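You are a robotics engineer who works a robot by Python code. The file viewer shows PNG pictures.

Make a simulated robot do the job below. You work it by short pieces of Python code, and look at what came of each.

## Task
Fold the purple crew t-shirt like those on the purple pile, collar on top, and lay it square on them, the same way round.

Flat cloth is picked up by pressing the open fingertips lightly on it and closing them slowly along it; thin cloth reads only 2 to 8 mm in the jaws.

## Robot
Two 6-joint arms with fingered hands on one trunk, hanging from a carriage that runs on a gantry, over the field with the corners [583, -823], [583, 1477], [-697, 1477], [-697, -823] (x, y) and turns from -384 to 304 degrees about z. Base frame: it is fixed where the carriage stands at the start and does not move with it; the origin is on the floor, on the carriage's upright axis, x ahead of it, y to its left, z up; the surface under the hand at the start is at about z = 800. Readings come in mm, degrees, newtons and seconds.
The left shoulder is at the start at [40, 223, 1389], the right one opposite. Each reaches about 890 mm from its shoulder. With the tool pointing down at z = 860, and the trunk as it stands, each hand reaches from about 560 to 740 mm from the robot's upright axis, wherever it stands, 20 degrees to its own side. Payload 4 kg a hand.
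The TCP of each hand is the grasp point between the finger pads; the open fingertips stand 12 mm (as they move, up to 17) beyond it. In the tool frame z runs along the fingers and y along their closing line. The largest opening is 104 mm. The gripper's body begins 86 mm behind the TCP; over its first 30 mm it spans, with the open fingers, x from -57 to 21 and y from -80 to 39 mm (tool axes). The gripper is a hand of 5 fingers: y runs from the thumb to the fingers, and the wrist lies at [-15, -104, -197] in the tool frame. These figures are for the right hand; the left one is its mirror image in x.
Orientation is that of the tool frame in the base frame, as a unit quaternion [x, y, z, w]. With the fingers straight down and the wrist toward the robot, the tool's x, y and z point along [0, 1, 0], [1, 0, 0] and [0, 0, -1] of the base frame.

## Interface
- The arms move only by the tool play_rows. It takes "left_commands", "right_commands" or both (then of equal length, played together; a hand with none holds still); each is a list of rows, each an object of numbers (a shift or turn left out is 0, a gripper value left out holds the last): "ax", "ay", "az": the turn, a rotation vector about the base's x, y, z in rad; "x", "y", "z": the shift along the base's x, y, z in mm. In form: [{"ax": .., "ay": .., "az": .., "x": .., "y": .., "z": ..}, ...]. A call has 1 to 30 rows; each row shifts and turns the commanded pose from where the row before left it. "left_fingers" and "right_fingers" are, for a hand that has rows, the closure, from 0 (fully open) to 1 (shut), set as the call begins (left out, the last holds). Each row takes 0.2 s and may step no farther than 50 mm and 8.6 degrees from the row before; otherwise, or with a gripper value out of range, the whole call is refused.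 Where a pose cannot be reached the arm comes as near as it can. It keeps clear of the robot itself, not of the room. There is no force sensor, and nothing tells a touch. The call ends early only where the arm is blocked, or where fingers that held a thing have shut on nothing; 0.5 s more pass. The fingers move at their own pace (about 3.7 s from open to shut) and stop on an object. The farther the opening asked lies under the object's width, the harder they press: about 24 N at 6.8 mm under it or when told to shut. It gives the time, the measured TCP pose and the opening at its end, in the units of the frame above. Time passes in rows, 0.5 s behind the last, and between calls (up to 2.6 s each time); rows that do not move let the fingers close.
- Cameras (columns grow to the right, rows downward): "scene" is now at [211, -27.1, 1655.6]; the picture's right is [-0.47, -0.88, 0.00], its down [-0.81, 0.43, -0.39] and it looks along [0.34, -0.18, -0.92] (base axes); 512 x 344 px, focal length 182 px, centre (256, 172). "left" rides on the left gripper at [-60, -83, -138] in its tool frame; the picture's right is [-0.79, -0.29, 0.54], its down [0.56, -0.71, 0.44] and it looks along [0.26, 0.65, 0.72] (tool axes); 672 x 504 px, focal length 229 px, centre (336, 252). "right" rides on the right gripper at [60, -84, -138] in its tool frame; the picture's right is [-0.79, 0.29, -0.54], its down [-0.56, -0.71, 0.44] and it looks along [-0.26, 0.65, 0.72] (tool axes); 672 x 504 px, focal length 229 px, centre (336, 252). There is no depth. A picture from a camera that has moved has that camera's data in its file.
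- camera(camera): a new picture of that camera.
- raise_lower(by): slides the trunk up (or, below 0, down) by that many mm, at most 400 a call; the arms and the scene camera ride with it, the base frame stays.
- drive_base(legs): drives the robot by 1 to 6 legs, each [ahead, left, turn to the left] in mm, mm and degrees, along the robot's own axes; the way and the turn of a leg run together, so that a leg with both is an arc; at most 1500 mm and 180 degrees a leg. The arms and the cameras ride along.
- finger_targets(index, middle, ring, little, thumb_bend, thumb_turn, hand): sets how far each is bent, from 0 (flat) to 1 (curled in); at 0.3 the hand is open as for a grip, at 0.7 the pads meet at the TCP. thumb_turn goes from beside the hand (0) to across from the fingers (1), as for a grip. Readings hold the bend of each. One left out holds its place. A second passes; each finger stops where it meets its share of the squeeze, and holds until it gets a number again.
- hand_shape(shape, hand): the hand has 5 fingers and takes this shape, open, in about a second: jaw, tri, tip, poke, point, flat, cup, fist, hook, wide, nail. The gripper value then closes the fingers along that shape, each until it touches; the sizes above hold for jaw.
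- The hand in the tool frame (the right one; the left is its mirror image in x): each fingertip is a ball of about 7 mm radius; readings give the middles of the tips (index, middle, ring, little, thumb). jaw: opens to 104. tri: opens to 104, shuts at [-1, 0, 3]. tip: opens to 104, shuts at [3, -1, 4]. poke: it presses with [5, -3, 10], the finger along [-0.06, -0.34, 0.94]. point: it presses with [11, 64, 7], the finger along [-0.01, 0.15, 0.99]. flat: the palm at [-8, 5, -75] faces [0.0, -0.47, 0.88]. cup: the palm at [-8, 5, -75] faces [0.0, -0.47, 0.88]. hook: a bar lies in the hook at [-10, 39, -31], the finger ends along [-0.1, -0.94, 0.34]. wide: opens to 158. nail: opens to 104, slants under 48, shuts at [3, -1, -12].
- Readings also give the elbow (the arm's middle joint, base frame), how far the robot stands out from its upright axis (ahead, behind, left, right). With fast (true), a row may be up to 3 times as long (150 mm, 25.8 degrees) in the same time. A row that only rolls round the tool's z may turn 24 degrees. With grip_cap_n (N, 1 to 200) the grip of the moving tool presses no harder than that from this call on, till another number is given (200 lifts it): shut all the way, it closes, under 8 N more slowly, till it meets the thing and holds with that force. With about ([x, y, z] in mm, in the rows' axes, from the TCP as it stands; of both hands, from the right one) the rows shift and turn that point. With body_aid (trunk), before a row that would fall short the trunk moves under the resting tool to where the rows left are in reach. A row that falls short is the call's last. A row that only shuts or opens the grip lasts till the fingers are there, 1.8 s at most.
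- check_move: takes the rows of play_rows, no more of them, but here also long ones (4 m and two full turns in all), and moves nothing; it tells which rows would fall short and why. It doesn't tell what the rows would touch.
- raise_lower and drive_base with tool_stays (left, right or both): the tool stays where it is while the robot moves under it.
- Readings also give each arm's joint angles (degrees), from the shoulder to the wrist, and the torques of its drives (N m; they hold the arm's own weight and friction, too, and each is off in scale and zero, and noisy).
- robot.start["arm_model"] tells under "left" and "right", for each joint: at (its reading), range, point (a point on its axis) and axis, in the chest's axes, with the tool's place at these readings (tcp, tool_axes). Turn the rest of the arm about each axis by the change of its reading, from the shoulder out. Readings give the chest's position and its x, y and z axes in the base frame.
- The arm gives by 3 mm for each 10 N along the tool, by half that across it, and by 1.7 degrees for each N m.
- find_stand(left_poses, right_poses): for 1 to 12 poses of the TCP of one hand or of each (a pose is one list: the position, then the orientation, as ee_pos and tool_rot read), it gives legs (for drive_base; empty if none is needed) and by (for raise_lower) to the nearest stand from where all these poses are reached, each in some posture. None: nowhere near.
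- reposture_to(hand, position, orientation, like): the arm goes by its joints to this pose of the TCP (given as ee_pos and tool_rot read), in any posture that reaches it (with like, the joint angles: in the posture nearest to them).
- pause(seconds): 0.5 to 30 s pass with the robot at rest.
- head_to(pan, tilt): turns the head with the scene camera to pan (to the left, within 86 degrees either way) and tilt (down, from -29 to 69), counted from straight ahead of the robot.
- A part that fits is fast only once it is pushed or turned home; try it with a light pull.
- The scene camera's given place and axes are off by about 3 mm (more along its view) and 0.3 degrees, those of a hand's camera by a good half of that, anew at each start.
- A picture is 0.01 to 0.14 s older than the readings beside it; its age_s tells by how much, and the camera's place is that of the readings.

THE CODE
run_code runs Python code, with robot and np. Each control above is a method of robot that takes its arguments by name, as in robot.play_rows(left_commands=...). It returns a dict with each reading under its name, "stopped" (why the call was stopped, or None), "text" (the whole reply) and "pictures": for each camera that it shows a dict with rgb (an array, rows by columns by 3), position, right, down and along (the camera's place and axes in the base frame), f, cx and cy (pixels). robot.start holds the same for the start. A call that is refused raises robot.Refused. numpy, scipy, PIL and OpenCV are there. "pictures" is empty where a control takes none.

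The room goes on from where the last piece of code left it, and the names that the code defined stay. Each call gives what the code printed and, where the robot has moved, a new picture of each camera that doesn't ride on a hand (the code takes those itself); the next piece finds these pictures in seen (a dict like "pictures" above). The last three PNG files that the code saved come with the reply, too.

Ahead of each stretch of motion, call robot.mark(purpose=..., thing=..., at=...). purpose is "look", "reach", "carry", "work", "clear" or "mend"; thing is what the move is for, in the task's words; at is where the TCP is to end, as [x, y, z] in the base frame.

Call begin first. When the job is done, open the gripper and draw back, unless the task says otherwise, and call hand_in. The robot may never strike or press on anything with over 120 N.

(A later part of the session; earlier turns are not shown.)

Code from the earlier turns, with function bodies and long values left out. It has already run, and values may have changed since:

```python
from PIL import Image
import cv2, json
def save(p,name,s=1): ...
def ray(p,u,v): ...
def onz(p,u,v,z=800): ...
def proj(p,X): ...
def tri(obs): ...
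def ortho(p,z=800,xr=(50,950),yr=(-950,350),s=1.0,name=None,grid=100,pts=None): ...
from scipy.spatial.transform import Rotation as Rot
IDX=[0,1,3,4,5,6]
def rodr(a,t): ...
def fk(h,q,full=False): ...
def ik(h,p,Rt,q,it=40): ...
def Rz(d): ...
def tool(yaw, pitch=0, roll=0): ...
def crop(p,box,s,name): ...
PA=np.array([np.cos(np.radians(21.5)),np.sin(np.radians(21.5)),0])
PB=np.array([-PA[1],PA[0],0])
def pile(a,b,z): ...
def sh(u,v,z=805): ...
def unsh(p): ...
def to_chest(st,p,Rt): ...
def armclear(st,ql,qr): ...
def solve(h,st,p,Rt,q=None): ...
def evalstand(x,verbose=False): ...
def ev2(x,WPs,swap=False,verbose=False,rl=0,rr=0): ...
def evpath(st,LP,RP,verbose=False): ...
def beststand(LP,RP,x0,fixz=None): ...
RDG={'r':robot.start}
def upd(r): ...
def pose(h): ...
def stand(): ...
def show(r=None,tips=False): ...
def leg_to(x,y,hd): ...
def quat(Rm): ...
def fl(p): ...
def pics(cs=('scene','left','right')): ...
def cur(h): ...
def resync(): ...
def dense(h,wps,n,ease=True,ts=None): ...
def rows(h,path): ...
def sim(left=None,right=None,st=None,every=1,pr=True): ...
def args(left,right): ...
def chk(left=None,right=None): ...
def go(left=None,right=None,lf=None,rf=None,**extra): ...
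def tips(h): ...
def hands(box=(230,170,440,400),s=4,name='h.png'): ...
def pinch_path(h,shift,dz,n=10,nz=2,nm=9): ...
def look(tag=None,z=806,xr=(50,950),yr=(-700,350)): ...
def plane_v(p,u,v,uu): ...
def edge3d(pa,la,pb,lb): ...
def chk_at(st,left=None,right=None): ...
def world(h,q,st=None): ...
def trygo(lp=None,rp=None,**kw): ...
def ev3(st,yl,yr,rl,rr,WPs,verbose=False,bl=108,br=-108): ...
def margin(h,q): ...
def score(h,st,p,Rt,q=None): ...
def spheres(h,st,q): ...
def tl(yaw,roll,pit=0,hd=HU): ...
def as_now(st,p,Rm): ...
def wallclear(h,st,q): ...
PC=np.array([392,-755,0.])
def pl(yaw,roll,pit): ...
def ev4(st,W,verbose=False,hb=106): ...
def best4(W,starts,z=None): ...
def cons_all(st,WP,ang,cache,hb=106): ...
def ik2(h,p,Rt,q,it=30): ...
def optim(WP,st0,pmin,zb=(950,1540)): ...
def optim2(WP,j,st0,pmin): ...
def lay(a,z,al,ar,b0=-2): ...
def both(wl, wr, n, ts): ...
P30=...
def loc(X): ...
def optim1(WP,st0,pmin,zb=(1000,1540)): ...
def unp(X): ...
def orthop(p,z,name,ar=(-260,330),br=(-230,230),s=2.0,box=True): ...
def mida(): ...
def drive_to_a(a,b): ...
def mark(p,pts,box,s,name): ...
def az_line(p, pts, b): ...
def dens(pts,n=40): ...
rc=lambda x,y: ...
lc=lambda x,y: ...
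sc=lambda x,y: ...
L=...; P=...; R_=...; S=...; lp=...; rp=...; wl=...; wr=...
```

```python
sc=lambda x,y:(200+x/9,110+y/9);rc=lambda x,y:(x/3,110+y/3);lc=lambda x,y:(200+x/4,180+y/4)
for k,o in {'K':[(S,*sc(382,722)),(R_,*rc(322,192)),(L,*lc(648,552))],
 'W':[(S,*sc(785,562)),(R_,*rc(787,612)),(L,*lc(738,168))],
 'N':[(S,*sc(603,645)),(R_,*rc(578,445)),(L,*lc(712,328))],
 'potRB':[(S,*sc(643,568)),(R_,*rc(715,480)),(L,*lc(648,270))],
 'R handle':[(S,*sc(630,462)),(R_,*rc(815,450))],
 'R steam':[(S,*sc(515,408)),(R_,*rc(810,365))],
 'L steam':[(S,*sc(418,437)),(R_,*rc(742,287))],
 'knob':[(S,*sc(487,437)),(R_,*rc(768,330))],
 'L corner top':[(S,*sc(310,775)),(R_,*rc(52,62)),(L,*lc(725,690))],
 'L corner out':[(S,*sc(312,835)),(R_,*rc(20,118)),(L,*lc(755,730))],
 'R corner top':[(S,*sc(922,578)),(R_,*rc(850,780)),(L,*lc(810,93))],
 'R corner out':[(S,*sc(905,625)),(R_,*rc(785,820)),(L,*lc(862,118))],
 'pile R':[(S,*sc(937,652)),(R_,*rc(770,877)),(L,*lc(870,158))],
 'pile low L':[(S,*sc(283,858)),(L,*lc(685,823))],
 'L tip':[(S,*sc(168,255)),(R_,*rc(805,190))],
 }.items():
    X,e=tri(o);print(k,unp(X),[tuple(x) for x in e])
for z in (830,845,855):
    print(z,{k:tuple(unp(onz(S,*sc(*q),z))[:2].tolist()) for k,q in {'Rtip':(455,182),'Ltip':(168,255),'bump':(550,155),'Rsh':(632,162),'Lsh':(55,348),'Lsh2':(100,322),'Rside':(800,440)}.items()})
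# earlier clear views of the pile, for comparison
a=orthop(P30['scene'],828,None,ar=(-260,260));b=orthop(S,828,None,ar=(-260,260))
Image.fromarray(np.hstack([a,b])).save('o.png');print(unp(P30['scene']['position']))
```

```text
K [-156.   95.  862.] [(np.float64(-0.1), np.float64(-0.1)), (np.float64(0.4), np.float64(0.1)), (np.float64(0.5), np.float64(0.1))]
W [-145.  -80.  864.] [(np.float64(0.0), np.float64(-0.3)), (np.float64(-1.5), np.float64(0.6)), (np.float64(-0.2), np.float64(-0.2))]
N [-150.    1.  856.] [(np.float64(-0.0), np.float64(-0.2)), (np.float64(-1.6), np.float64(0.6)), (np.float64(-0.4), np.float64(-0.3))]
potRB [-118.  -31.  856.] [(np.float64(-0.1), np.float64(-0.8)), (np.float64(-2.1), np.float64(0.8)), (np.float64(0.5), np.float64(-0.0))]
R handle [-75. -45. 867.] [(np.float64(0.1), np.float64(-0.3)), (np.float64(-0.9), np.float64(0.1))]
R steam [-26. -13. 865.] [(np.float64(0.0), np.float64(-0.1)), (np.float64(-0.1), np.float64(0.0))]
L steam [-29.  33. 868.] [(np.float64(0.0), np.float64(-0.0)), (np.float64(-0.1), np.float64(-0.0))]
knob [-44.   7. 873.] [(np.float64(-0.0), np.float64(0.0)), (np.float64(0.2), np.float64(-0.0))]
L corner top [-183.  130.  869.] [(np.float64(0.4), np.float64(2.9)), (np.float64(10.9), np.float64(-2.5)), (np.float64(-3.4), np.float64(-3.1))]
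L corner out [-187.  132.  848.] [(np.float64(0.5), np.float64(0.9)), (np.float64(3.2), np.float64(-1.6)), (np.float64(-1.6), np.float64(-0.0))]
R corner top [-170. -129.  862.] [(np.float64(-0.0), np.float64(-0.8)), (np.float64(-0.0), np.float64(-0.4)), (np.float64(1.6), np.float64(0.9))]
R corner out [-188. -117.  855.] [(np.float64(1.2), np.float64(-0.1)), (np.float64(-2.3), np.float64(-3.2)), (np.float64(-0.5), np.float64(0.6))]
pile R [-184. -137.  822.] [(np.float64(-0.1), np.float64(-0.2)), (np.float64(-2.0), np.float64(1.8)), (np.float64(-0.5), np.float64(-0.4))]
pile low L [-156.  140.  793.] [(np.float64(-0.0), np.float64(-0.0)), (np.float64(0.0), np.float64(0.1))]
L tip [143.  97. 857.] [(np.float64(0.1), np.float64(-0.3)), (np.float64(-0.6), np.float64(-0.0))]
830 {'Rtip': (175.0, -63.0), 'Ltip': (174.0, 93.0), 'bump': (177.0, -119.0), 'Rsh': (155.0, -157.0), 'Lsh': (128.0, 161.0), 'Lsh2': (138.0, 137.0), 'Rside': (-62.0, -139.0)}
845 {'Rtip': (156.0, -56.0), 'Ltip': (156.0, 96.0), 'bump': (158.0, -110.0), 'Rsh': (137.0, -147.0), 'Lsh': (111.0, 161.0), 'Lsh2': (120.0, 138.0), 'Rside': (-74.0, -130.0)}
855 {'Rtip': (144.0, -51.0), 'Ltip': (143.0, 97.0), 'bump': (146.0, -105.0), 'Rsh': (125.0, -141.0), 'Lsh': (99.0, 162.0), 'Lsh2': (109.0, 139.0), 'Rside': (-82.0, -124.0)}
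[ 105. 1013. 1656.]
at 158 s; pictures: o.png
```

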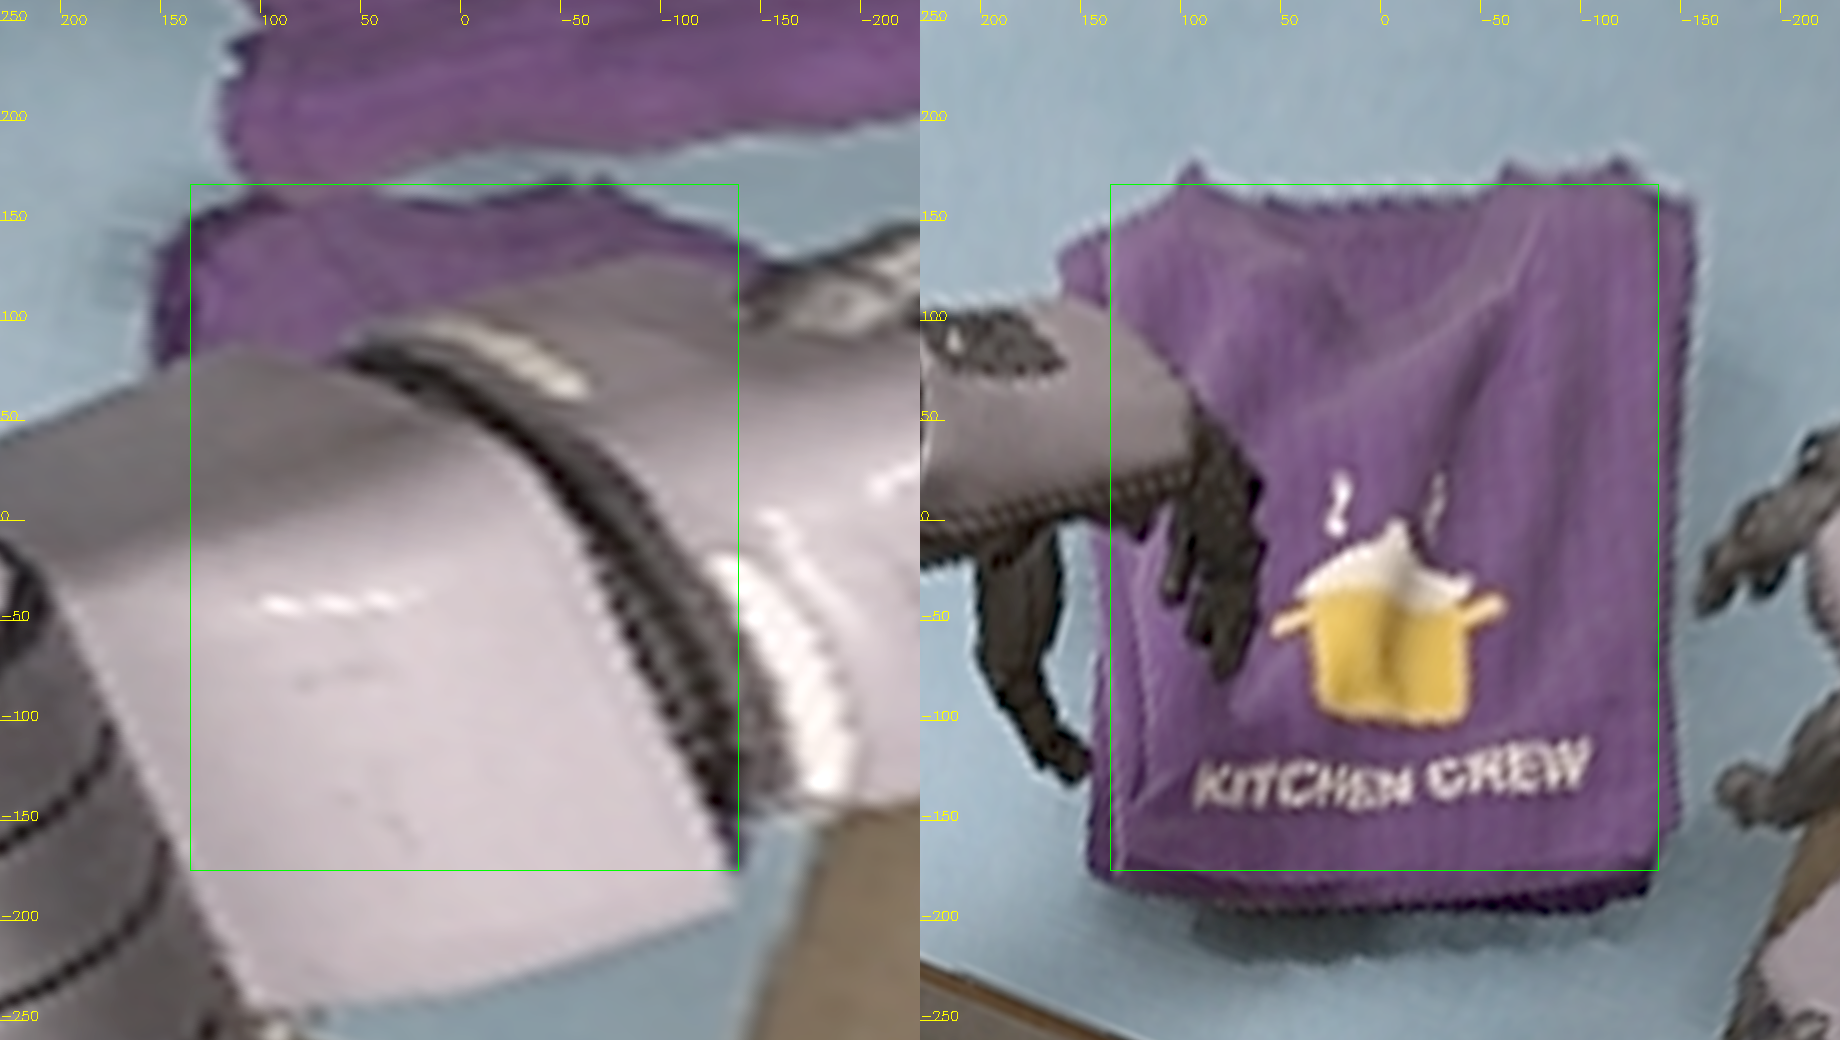

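```python
q0=np.array(RDG['r']['left_joint angles'])[IDX];st0=stand()
def pw(yaw,pit,roll): return tool(21.5+yaw,pit,roll)
for yaw in (-90,-82,-74):
  for pit in (4,10):
    for roll in (-10,0,8,15):
        Rm=pw(yaw,pit,roll);s='%d %d %d'%(yaw,pit,roll)
        for b,z in ((185,900),(185,830),(140,830)):
            p=pile(85,b,z)-Rm@np.array([10,59,4]);m,q=score('left',st0,p,Rm,q0);s+=' | %5.1f %s'%(m,q.round(0))
        T=np.array([[-11,58,3],[10,59,4],[31,59,0],[55,55,-18],[0,-60,2]])@Rm.T
        print(s,'tip dz',(T[:,2]-T[1,2]).round(0))
```

```text
-90 4 -10 | -15.2 [  76.   16.   37.   46. -107.  -60.] | -16.2 [  70.   16.   37.   47. -103.  -63.] | -19.0 [ 72.  12.  34.  44. -99. -62.] tip dz [ 5.  0.  0. 14. -5.]
-90 4 0 |  10.7 [ 80.  15.  29.  43. -96. -67.] |   7.8 [ 76.  15.  24.  43. -89. -73.] |  -6.0 [ 84.  11.   9.  40. -80. -75.] tip dz [ 1.  0.  4. 22. -6.]
-90 4 8 |  17.0 [ 68.  16.  54.  44. -98. -62.] |  22.1 [ 62.  16.  52.  44. -92. -66.] |  18.7 [ 66.  11.  45.  40. -88. -66.] tip dz [-2.  0.  7. 28. -8.]
-90 4 15 |  18.9 [ 61.  16.  65.  43. -96. -62.] |  25.3 [ 55.  16.  64.  43. -90. -65.] |  25.2 [ 59.  11.  58.  38. -87. -65.] tip dz [-5.  0.  9. 33. -9.]
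-90 10 -10 | -14.5 [  74.   18.   39.   53. -106.  -60.] | -16.2 [  68.   18.   39.   54. -101.  -64.] | -18.5 [ 69.  14.  36.  51. -98. -63.] tip dz [  4.   0.   0.  13. -17.]
-90 10 0 |  13.9 [ 75.  18.  36.  51. -96. -66.] |  10.3 [ 72.  17.  29.  51. -89. -73.] |  -5.0 [ 85.  13.   4.  47. -78. -80.] tip dz [  1.   0.   4.  21. -19.]
-90 10 8 |  19.8 [ 64.  18.  57.  51. -95. -61.] |  23.0 [ 59.  18.  54.  52. -89. -66.] |  20.2 [ 63.  13.  48.  48. -86. -67.] tip dz [ -2.   0.   7.  27. -20.]
-90 10 15 |  22.7 [ 58.  19.  68.  50. -92. -60.] |  28.6 [ 53.  18.  65.  51. -86. -65.] |  26.3 [ 56.  13.  61.  45. -84. -65.] tip dz [ -5.   0.   9.  32. -21.]
-82 4 -10 |  -5.8 [ 89.  15.  11.  41. -92. -62.] |  -6.4 [ 89.  15.   2.  41. -81. -71.] | -10.1 [ 72.  12.  33.  43. -93. -55.] tip dz [ 5.  0.  0. 14. -5.]
-82 4 0 |  16.3 [ 69.  16.  52.  44. -99. -52.] |  21.0 [ 63.  16.  50.  44. -93. -56.] |  17.3 [ 67.  11.  43.  40. -88. -56.] tip dz [ 1.  0.  4. 22. -6.]
-82 4 8 |  17.7 [ 62.  15.  65.  41. -97. -51.] |  24.1 [ 56.  15.  63.  41. -91. -55.] |  24.9 [ 59.  10.  58.  36. -88. -55.] tip dz [-2.  0.  7. 28. -8.]
-82 4 15 |  19.9 [ 57.  15.  73.  38. -95. -52.] |  26.8 [ 51.  14.  72.  38. -88. -56.] |  29.3 [ 54.   9.  67.  33. -86. -56.] tip dz [-5.  0.  9. 33. -9.]
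-82 10 -10 |   6.1 [ 83.  18.  20.  50. -93. -61.] |  -5.0 [ 78.  18.  18.  51. -87. -67.] |  -7.9 [ 87.  13.   2.  47. -79. -72.] tip dz [  4.   0.   0.  13. -17.]
-82 10 0 |  19.2 [ 65.  18.  56.  51. -96. -51.] |  22.7 [ 60.  18.  53.  52. -90. -56.] |  19.8 [ 63.  13.  48.  47. -86. -57.] tip dz [  1.   0.   4.  21. -19.]
-82 10 8 |  21.6 [ 58.  18.  68.  48. -93. -50.] |  28.1 [ 53.  18.  66.  48. -87. -55.] |  26.7 [ 56.  12.  61.  43. -85. -55.] tip dz [ -2.   0.   7.  27. -20.]
-82 10 15 |  24.5 [ 54.  17.  76.  45. -90. -51.] |  31.4 [ 48.  17.  74.  45. -84. -55.] |  30.9 [ 51.  11.  70.  39. -82. -55.] tip dz [ -5.   0.   9.  32. -21.]
-74 4 -10 |  16.3 [ 71.  16.  47.  46. -99. -42.] |  18.1 [ 66.  16.  44.  46. -93. -47.] |  13.6 [ 71.  12.  35.  42. -88. -48.] tip dz [ 5.  0.  0. 14. -5.]
-74 4 0 |  16.8 [ 63.  15.  63.  41. -98. -41.] |  23.3 [ 57.  15.  62.  41. -92. -45.] |  24.0 [ 60.  10.  56.  37. -89. -45.] tip dz [ 1.  0.  4. 22. -6.]
-74 4 8 |  18.5 [ 58.  14.  72.  36. -97. -42.] |  25.4 [ 52.  14.  71.  36. -90. -46.] |  28.1 [ 55.   8.  66.  31. -87. -46.] tip dz [-2.  0.  7. 28. -8.]
-74 4 15 |  20.6 [ 54.  12.  79.  31. -94. -44.] |  28.0 [ 48.  12.  78.  31. -87. -47.] |  30.4 [ 51.   7.  72.  26. -85. -47.] tip dz [-5.  0.  9. 33. -9.]
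-74 10 -10 |  18.8 [ 66.  19.  53.  53. -96. -41.] |  20.8 [ 61.  18.  50.  53. -90. -47.] |  17.6 [ 65.  14.  43.  49. -87. -47.] tip dz [  4.   0.   0.  13. -17.]
-74 10 0 |  20.9 [ 59.  18.  68.  48. -94. -40.] |  27.3 [ 53.  18.  66.  48. -88. -45.] |  26.5 [ 56.  12.  61.  43. -85. -45.] tip dz [  1.   0.   4.  21. -19.]
-74 10 8 |  23.2 [ 54.  17.  77.  43. -92. -41.] |  30.2 [ 48.  16.  75.  43. -85. -45.] |  31.0 [ 51.  11.  70.  37. -83. -45.] tip dz [ -2.   0.   7.  27. -20.]
-74 10 15 |  25.7 [ 50.  15.  83.  37. -89. -43.] |  33.2 [ 44.  15.  81.  37. -82. -46.] |  34.1 [ 47.   9.  76.  31. -80. -47.] tip dz [ -5.   0.   9.  32. -21.]
at 158 s; pictures: none, as the robot has not moved
```

```python
RP=pw(-82,6,3);off=RP@np.array([10,59,4])
pH=pile(78,192,882)-off;print(unp(pH))
wl=[(pile(-70,195,945),pw(-68,14,-8)),(pH,RP)]
print(np.degrees(Rot.from_matrix(wl[0][1]@cur('left')[1].T).magnitude()),np.degrees(Rot.from_matrix(wl[1][1]@wl[0][1].T).magnitude()))
Rm=Rot.from_rotvec(0.5*Rot.from_matrix(RP@cur('left')[1].T).as_rotvec()).as_matrix()@cur('left')[1]
wl[0]=(wl[0][0],Rm)
lp=dense('left',wl,11,ts=[0,1,2])
rp=dense('right',[(pile(-160,-85,990),pl(18,-3,24))],11,ts=[0,1])
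sim(lp,rp,every=2)
robot.mark(purpose='reach',thing='purple crew t-shirt',at=[float(x) for x in pH])
if trygo(lp,rp,lf=0.0,rf=0.0):
    show()
    P=pics();L,R_,S=P['left'],P['right'],P['scene']
    save(P['left'],'l.png',1.5);save(P['right'],'r.png',1.5)
    orthop(P['scene'],850,'o.png',s=2.0)
    print([unp(np.array(t)).round(0) for t in tips('left')])
```

```text
[ 60. 249. 879.]
12.06179591447244 18.065815570872726
0  l m -0.2 dq  3 w 357 [  41.   -7.  121.   29. -115.    0.] r m 11.6 dq  1 w  13 [ 45. -15. 102.  15. -93. -32.] arms 154
2  l m  2.6 dq  5 w 385 [  43.    2.  116.   38. -112.   -2.] r m 11.5 dq  1 w  15 [ 46. -15. 102.  15. -93. -32.] arms 190
4  l m  6.2 dq  5 w 422 [  47.   10.  106.   46. -109.  -10.] r m 11.3 dq  1 w  17 [ 48. -16. 101.  16. -94. -32.] arms 222
6  l m  9.5 dq  8 w 462 [  52.   15.   92.   50. -106.  -24.] r m 11.2 dq  1 w  20 [ 49. -16. 100.  16. -95. -32.] arms 262
8  l m 13.8 dq  8 w 469 [  56.   17.   76.   49. -101.  -39.] r m 11.2 dq  1 w  22 [ 51. -16.  99.  16. -96. -32.] arms 285
10  l m 17.7 dq  6 w 469 [ 61.  17.  63.  47. -97. -50.] r m 11.1 dq  0 w  23 [ 51. -16.  99.  16. -96. -32.] arms 286
margin -0.2
left err [-0.8  0.3 -0.7] [-0.4 -0.   0.3] gap 95.1
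right err [-2.1 -0.3 -0.6] [-0.  -0.  -0.1] gap 97.1
t 160.8 stopped None stand [-368.6 -743.4   -6.8 1079.9]
  left [ 355.5 -501.1  878.6] uv [ 631. -302.] gap 95.1 q [ 60.4  17.6  63.3  47.1 -97.2 -49.8] tq [31.71  4.63 10.03 -0.09  0.8   0.12]
  right [ 272.2 -893.   989.4] uv [ 888. -609.] gap 97.1 q [ 50.9 -16.4  99.7  16.1 -96.3 -31.6] tq [17.7  -1.63  6.41  0.05  0.89 -0.07]
[array([ 56., 190., 882.]), array([ 78., 193., 882.]), array([ 98., 197., 887.]), array([121., 206., 905.]), array([ 51., 309., 871.])]
at 162 s; pictures: scene, l.png, r.png, o.png
```

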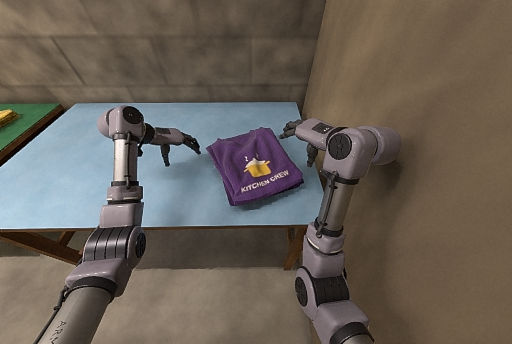

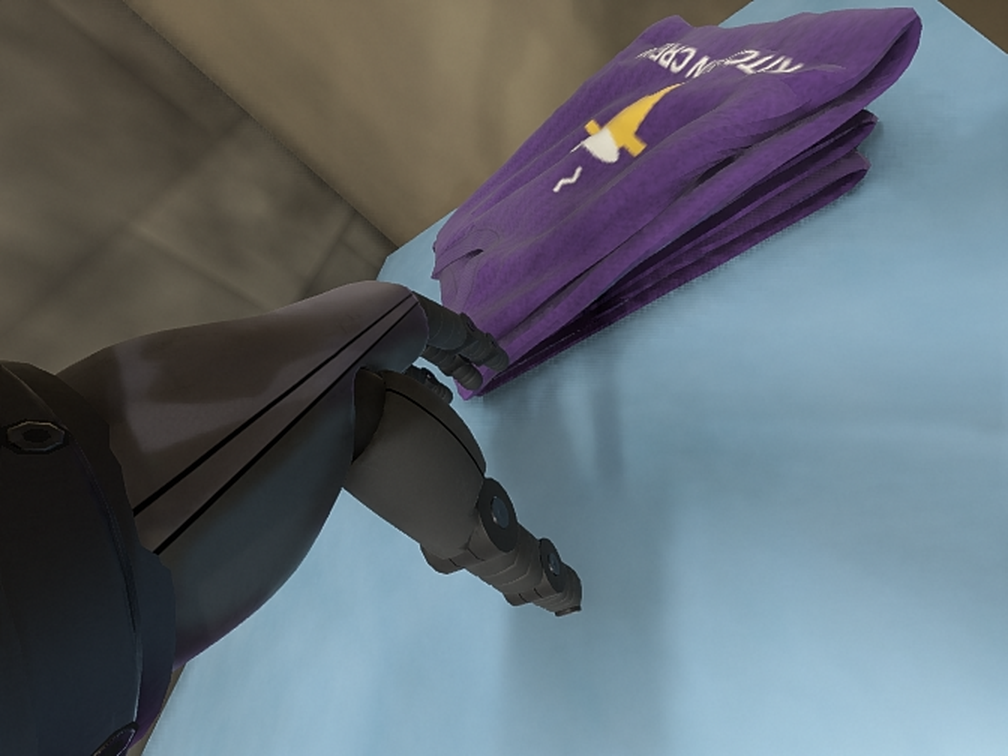

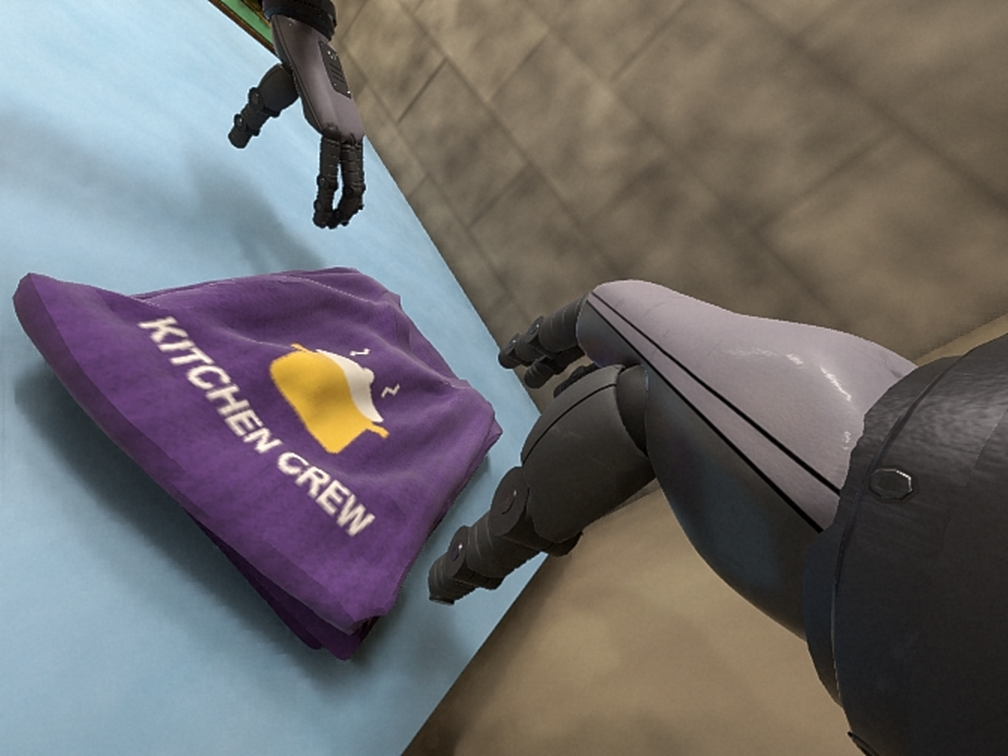

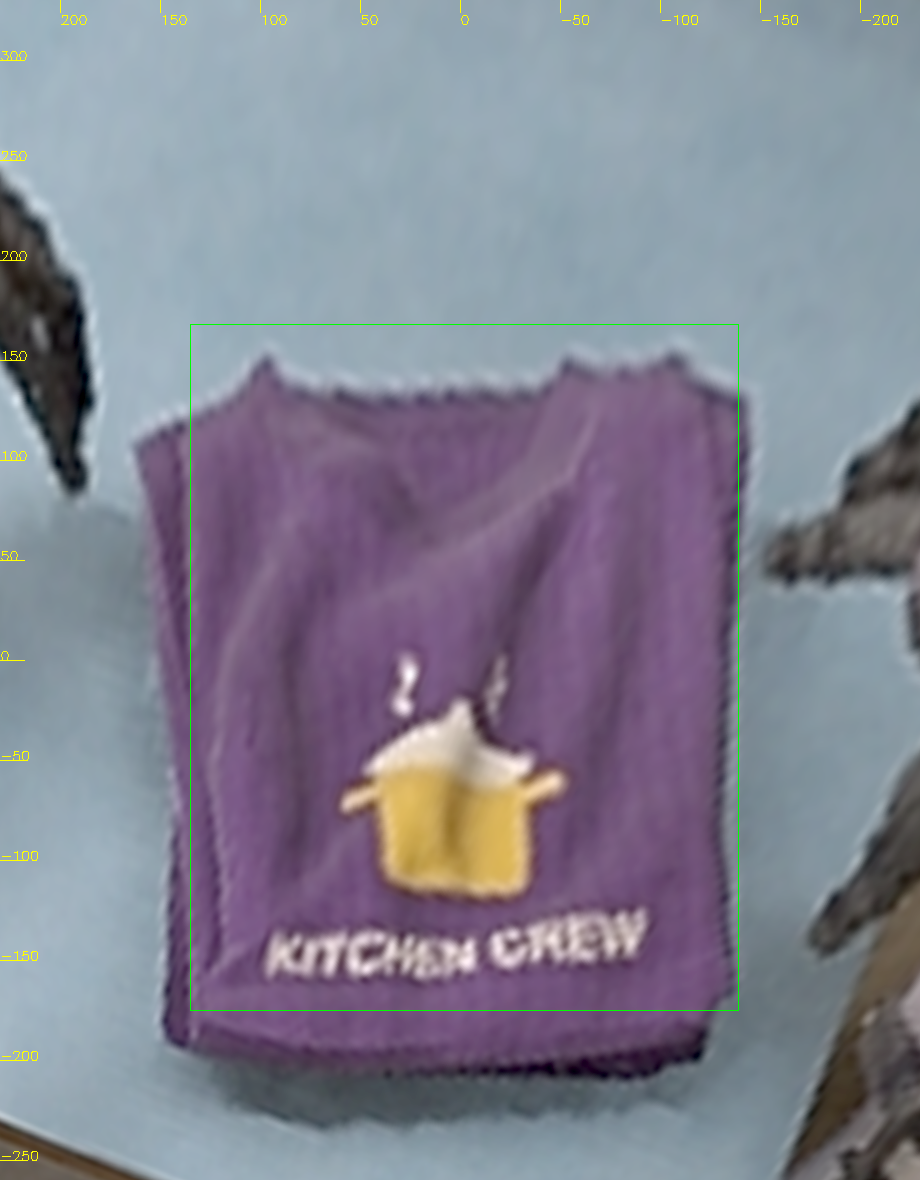

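```python
P43=P
crop(L,(270,0,630,290),3,'l.png')
crop(S,(200,110,320,215),9,'c.png')
sc=lambda x,y:(200+x/9,110+y/9)
for k,o in {'hem corner':[(S,*sc(55,348)),(L,467/1.5,400/1.5)],
 'fold L top':[(S,*sc(310,800)),(L,913/1.5,9/1.5),(R_,28/1.5,273/1.5)],
 'fold L out':[(S,*sc(312,835)),(L,921/1.5,32/1.5),(R_,13/1.5,298/1.5)],
 'pile top L':[(S,*sc(303,855)),(L,877/1.5,120/1.5)],
 'pile low L':[(S,*sc(278,857)),(L,867/1.5,173/1.5)],
 }.items():
    X,e=tri(o);print(k,unp(X),[x.tolist() for x in e])
# side view: left camera picture projected on the plane b=140
def sideview(p,b,name,ar=(-230,200),zr=(790,900),s=3):
    aa,zz=np.meshgrid(ar[1]-np.arange(int((ar[1]-ar[0])*s))/s,zr[1]-np.arange(int((zr[1]-zr[0])*s))/s)
    X=PC+aa[...,None]*PA+b*PB+zz[...,None]*np.array([0,0,1.]);uv=proj(p,X).astype(np.float32)
    im=cv2.remap(p['rgb'],uv[...,0]-.5,uv[...,1]-.5,cv2.INTER_CUBIC);im=(255*(im/255.)**0.6).astype(np.uint8)
    for a in range(-200,201,50): cv2.putText(im,str(a),(int((ar[1]-a)*s),12),0,0.45,(255,255,0),1);cv2.line(im,(int((ar[1]-a)*s),0),(int((ar[1]-a)*s),20),(255,255,0),1)
    for z in range(800,900,20): cv2.putText(im,str(z),(0,int((zr[1]-z)*s)),0,0.45,(255,255,0),1);cv2.line(im,(0,int((zr[1]-z)*s)),(40,int((zr[1]-z)*s)),(255,255,0),1)
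    if name: Image.fromarray(im).save(name)
    return im
sideview(L,136,'o.png');print(PC,unp(L['position']))
```

```text
hem corner [119. 161. 838.] [[0.0, -0.0], [0.2, 0.1]]
fold L top [-187.  129.  870.] [[0.7, 0.9], [-1.1, 2.1], [4.7, -3.6]]
fold L out [-191.  129.  855.] [[1.4, 0.5], [-2.0, 4.8], [1.2, -6.5]]
pile top L [-176.  134.  827.] [[0.4, -0.7], [3.9, 0.4]]
pile low L [-164.  143.  808.] [[0.0, -0.1], [0.3, 0.1]]
[ 392. -755.    0.] [ -22.  336. 1003.]
at 162 s; pictures: l.png, c.png, o.png
```

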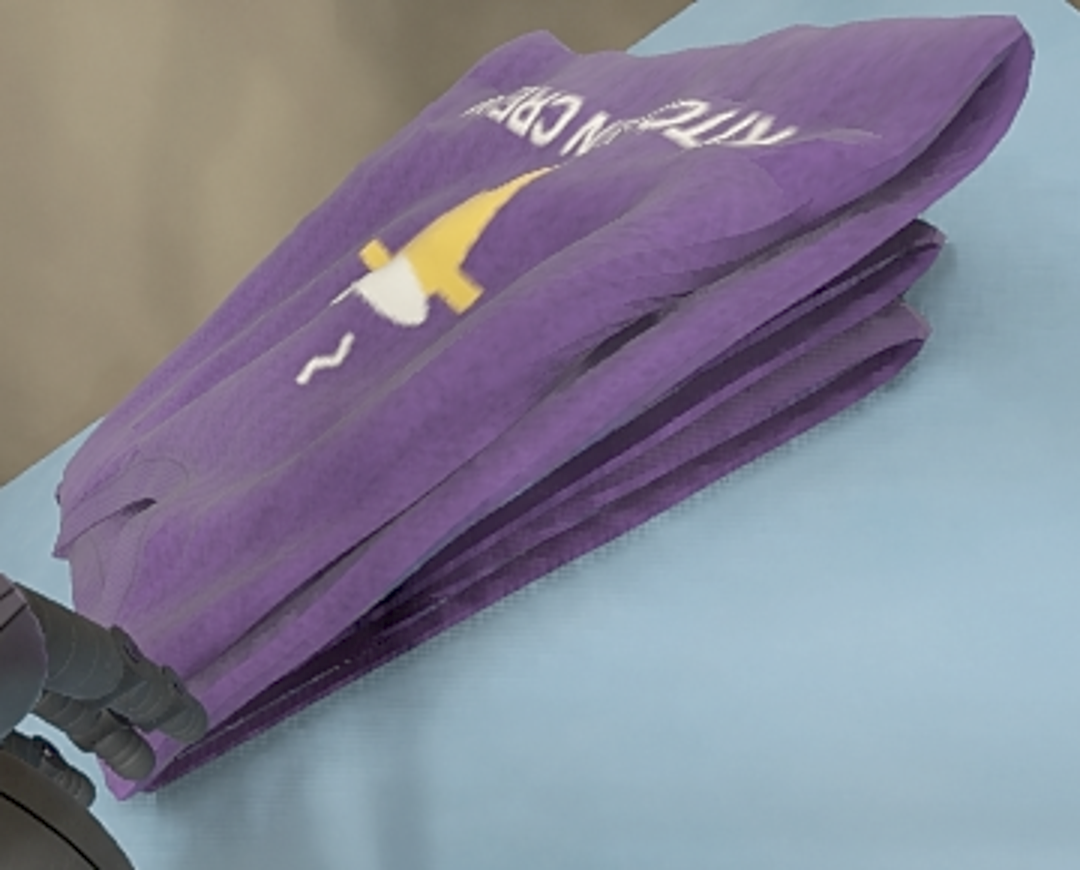

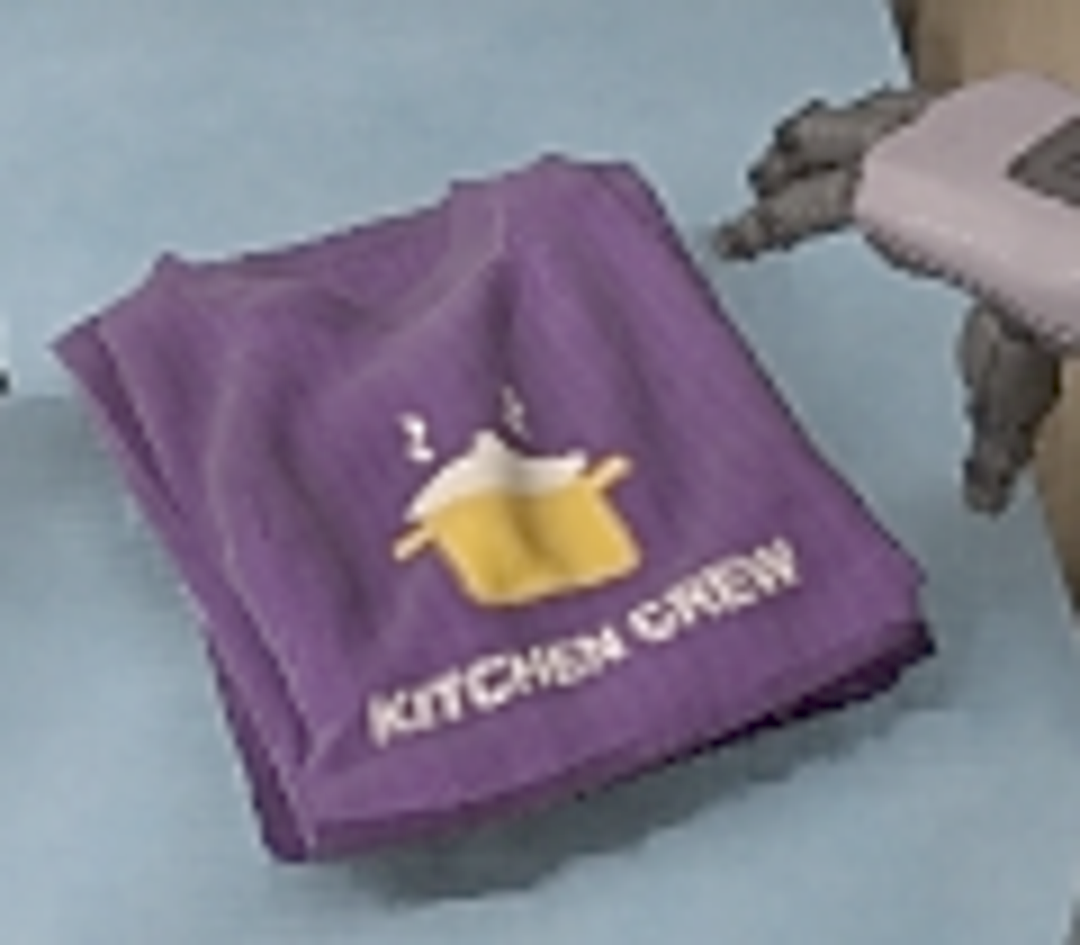

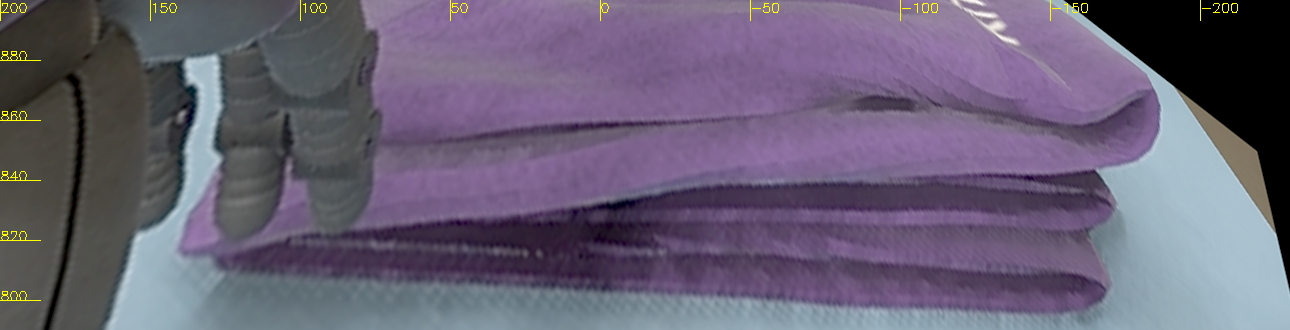

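```python
wl=[(pile(78,186,845)-off,RP),(pile(79,173,832)-off,RP),(pile(87,139,832)-off,RP)]
lp=dense('left',wl,11,ts=[0,3,5,11])
sim(lp,None,every=3)
robot.mark(purpose='work',thing='purple crew t-shirt',at=[float(x) for x in wl[-1][0]])
if trygo(lp,None):
    show()
    P=pics();L,R_,S=P['left'],P['right'],P['scene']
    save(P['left'],'l.png',1.5);save(P['right'],'r.png',1.5)
    orthop(P['scene'],850,'o.png',s=2.0)
    print([unp(np.array(t)).round(0) for t in tips('left')])
```

```text
0  l m 18.4 dq  1 w 469 [ 60.  17.  63.  47. -97. -51.] arms 285
3  l m 21.9 dq  1 w 468 [ 58.  16.  61.  46. -93. -53.] arms 281
6  l m 23.9 dq  2 w 455 [ 60.  13.  56.  43. -90. -54.] arms 272
9  l m 21.5 dq  1 w 445 [ 62.  12.  51.  41. -88. -55.] arms 264
10  l m 20.9 dq  1 w 443 [ 63.  11.  50.  41. -88. -56.] arms 262
margin 18.4
left err [-1.1 -0.2 -0.9] [-0.1 -0.1  0.1] gap 94.8
t 165.7 stopped None stand [-368.9 -743.6   -6.8 1079.9]
  left [ 383.  -547.6  828.4] uv [ 684. -309.] gap 94.8 q [ 62.7  11.4  50.5  41.1 -87.6 -55.5] tq [33.91  2.14 10.45 -0.07  0.68  0.11]
  right [ 272.2 -893.4  989.4] uv [ 889. -609.] gap 97.1 q [ 50.9 -16.3  99.7  16.2 -96.3 -31.6] tq [17.5  -1.66  6.58  0.05  0.97 -0.02]
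[array([ 64., 137., 832.]), array([ 87., 139., 832.]), array([107., 143., 836.]), array([129., 152., 855.]), array([ 59., 256., 821.])]
at 167 s; pictures: scene, l.png, r.png, o.png
```

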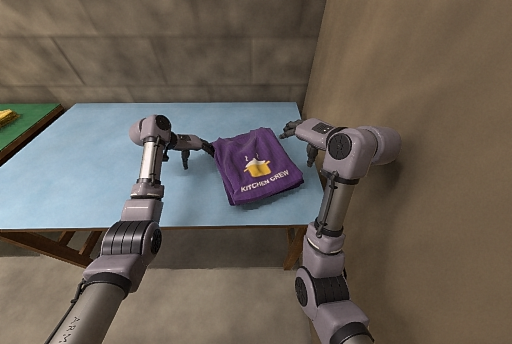

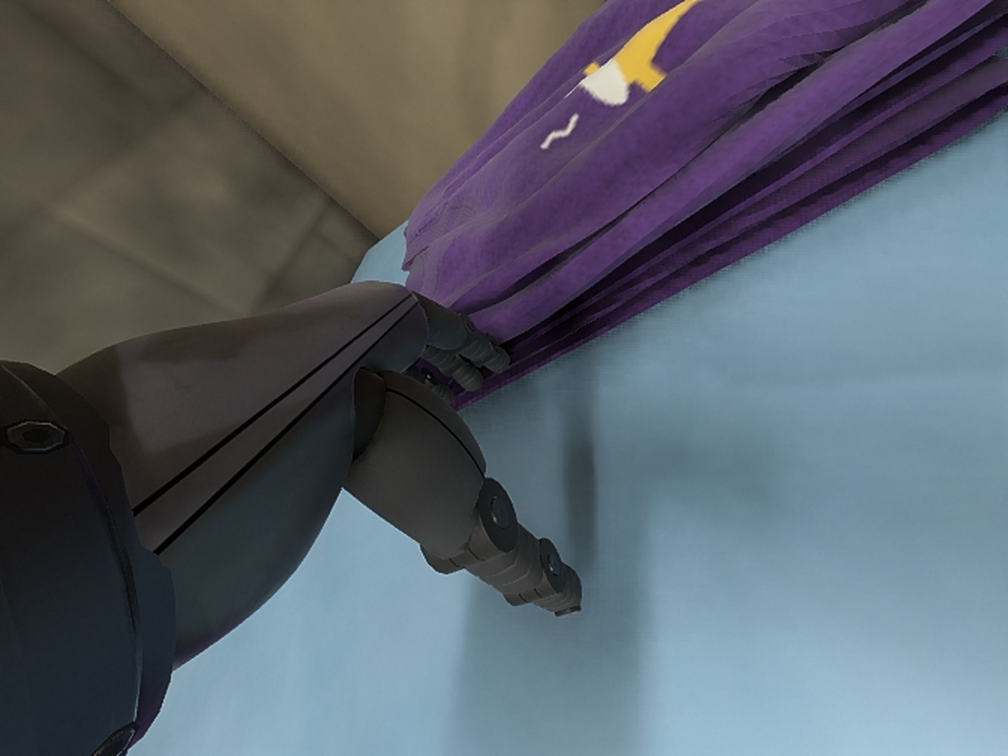

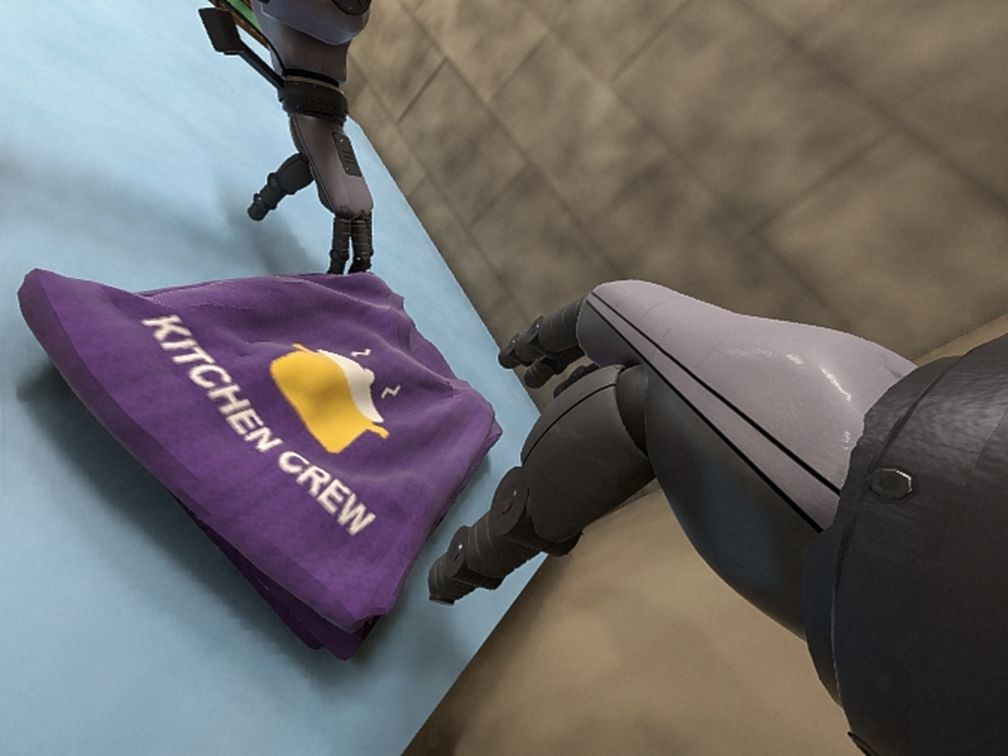

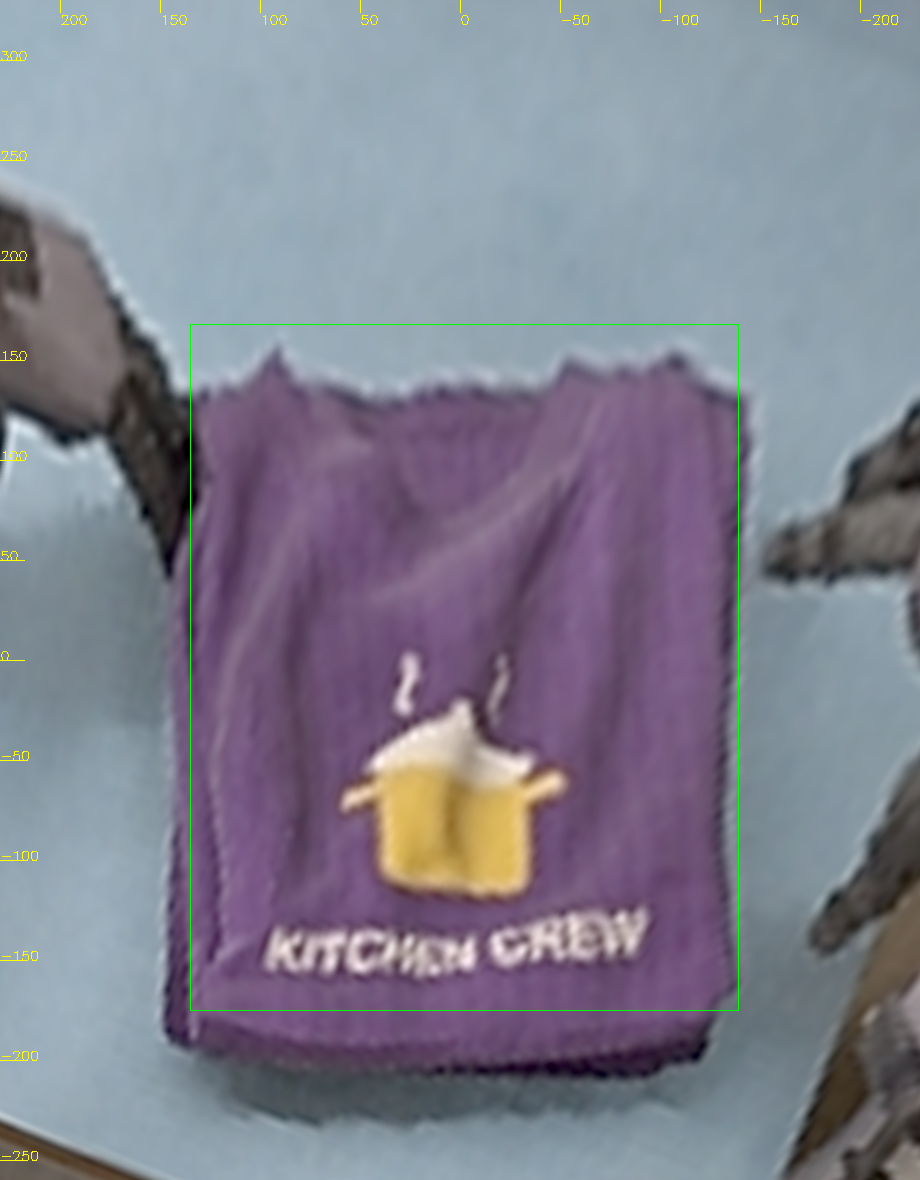

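```python
wl=[(pile(83,172,834)-off,RP),(pile(70,205,870)-off,RP),(pile(10,225,985)-off,pw(-76,10,6))]
lp=dense('left',wl,9,ts=[0,3,5,9])
sim(lp,None,every=3)
robot.mark(purpose='clear',thing='purple crew t-shirt',at=[float(x) for x in wl[-1][0]])
if trygo(lp,None):
    show()
    P=pics();L,R_,S=P['left'],P['right'],P['scene']
    save(P['left'],'l.png',1.5);save(P['right'],'r.png',1.5)
    orthop(P['scene'],855,'o.png',s=2.0)
```

```text
0  l m 21.1 dq  0 w 444 [ 63.  12.  50.  41. -88. -56.] arms 266
3  l m 21.7 dq  5 w 467 [ 58.  17.  60.  46. -93. -53.] arms 283
6  l m 12.0 dq  8 w 469 [  53.   23.   87.   54. -103.  -35.] arms 289
8  l m  8.7 dq  3 w 469 [  54.   25.   96.   56. -106.  -26.] arms 289
margin 8.7
left err [-0.6 -0.2 -0.8] [-0.1 -0.1  0.1] gap 94.8
t 170.3 stopped None stand [-368.6 -743.7   -6.8 1079.8]
  left [ 280.3 -495.8  981.5] uv [ 580. -358.] gap 94.8 q [  53.6   25.2   96.6   56.3 -106.2  -26. ] tq [27.43  5.92  6.99 -0.09  1.12  0.04]
  right [ 272.4 -893.6  989.5] uv [ 889. -609.] gap 97.1 q [ 50.9 -16.3  99.7  16.2 -96.3 -31.6] tq [ 1.737e+01 -2.580e+00  6.580e+00 -1.000e-02  9.600e-01 -3.000e-02]
at 172 s; pictures: scene, l.png, r.png, o.png
```

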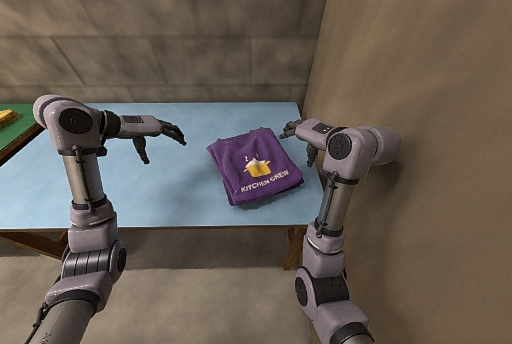

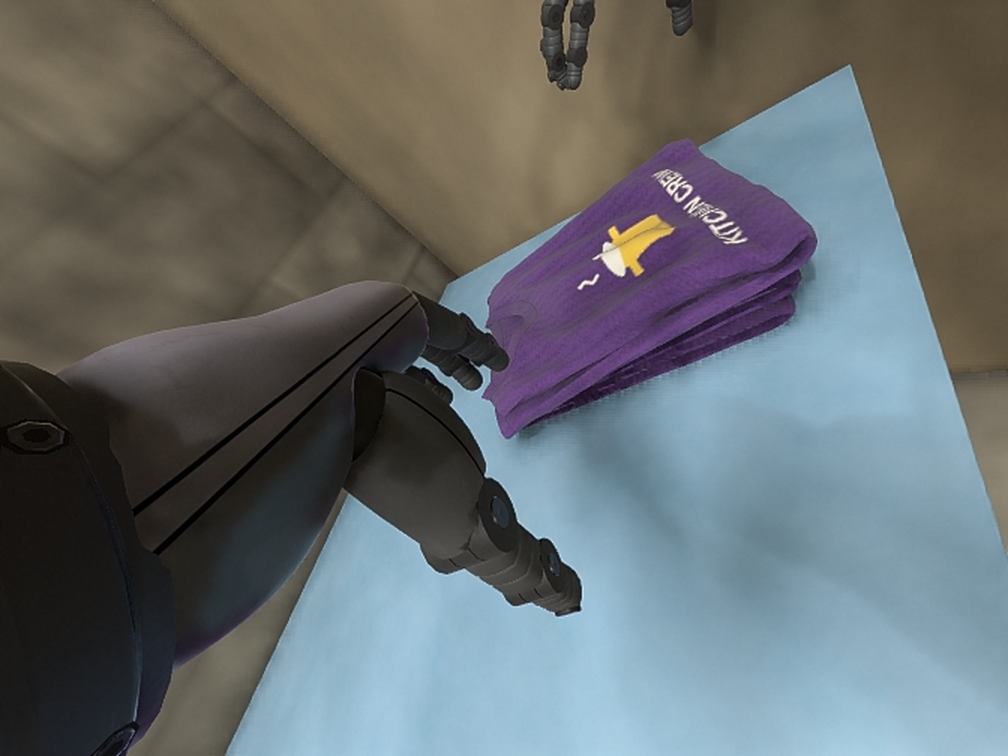

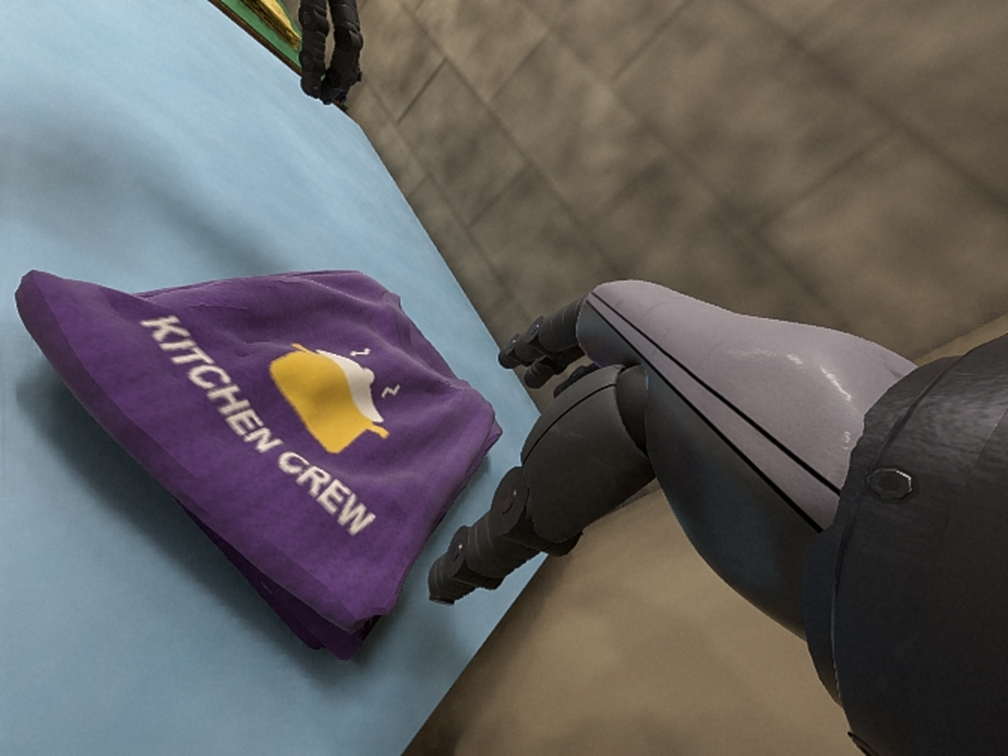

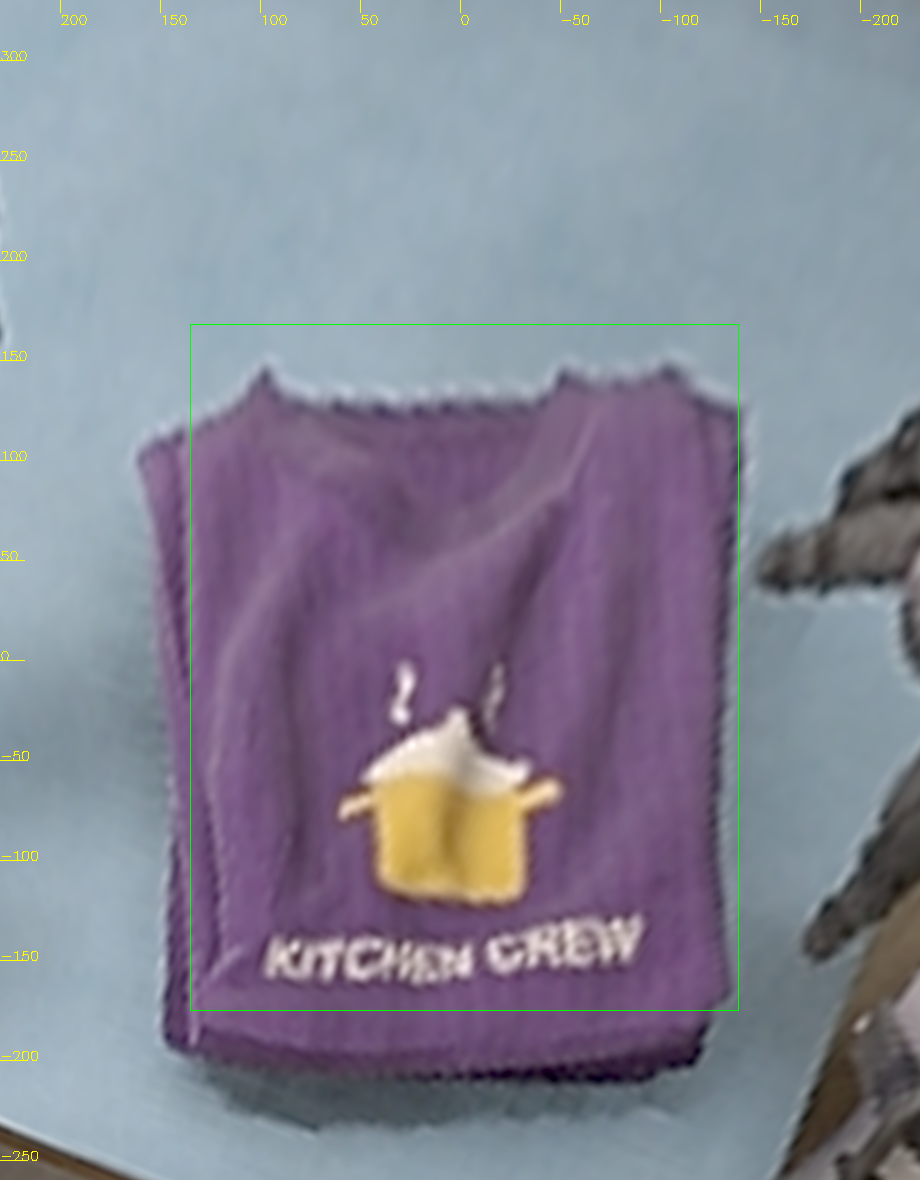

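```python
r=RDG['r'];print({k:r[k] for k in r if 'stand' in k or 'behind' in k or 'out' in k})
Rb=Rz(stand()[2]);d=Rb@np.array([-200,50,0])
robot.mark(purpose='clear',thing='purple crew t-shirt',at=[float(x) for x in pose('right')[0]+d])
r=upd(robot.drive_base(legs=[[-200,50,0]]));resync();show()
P=pics();L,R_,S=P['left'],P['right'],P['scene']
save(P['left'],'l.png',1.5);save(P['right'],'r.png',1.5)
orthop(P['scene'],855,'o.png',s=2.0);
```

```text
{"left joints allow a turn about the tool's z of": [20.0, -120.0], 'stands out': [730.0, 90.0, 470.0, 290.0]}
t 174.4 stopped None stand [-561.2 -670.2   -6.7 1079.9]
  left [  87.5 -421.4  981.5] uv [ 403. -465.] gap 94.8 q [  53.6   25.2   96.4   56.5 -106.1  -26. ] tq [27.93  5.98  7.12 -0.19  1.    0.09]
  right [  80.1 -819.   989.7] uv [ 712. -715.] gap 97.1 q [ 50.9 -16.3  99.7  16.2 -96.3 -31.6] tq [ 1.75e+01 -2.01e+00  6.65e+00  6.00e-02  9.50e-01 -1.00e-02]
at 176 s; pictures: scene, l.png, r.png, o.png
```

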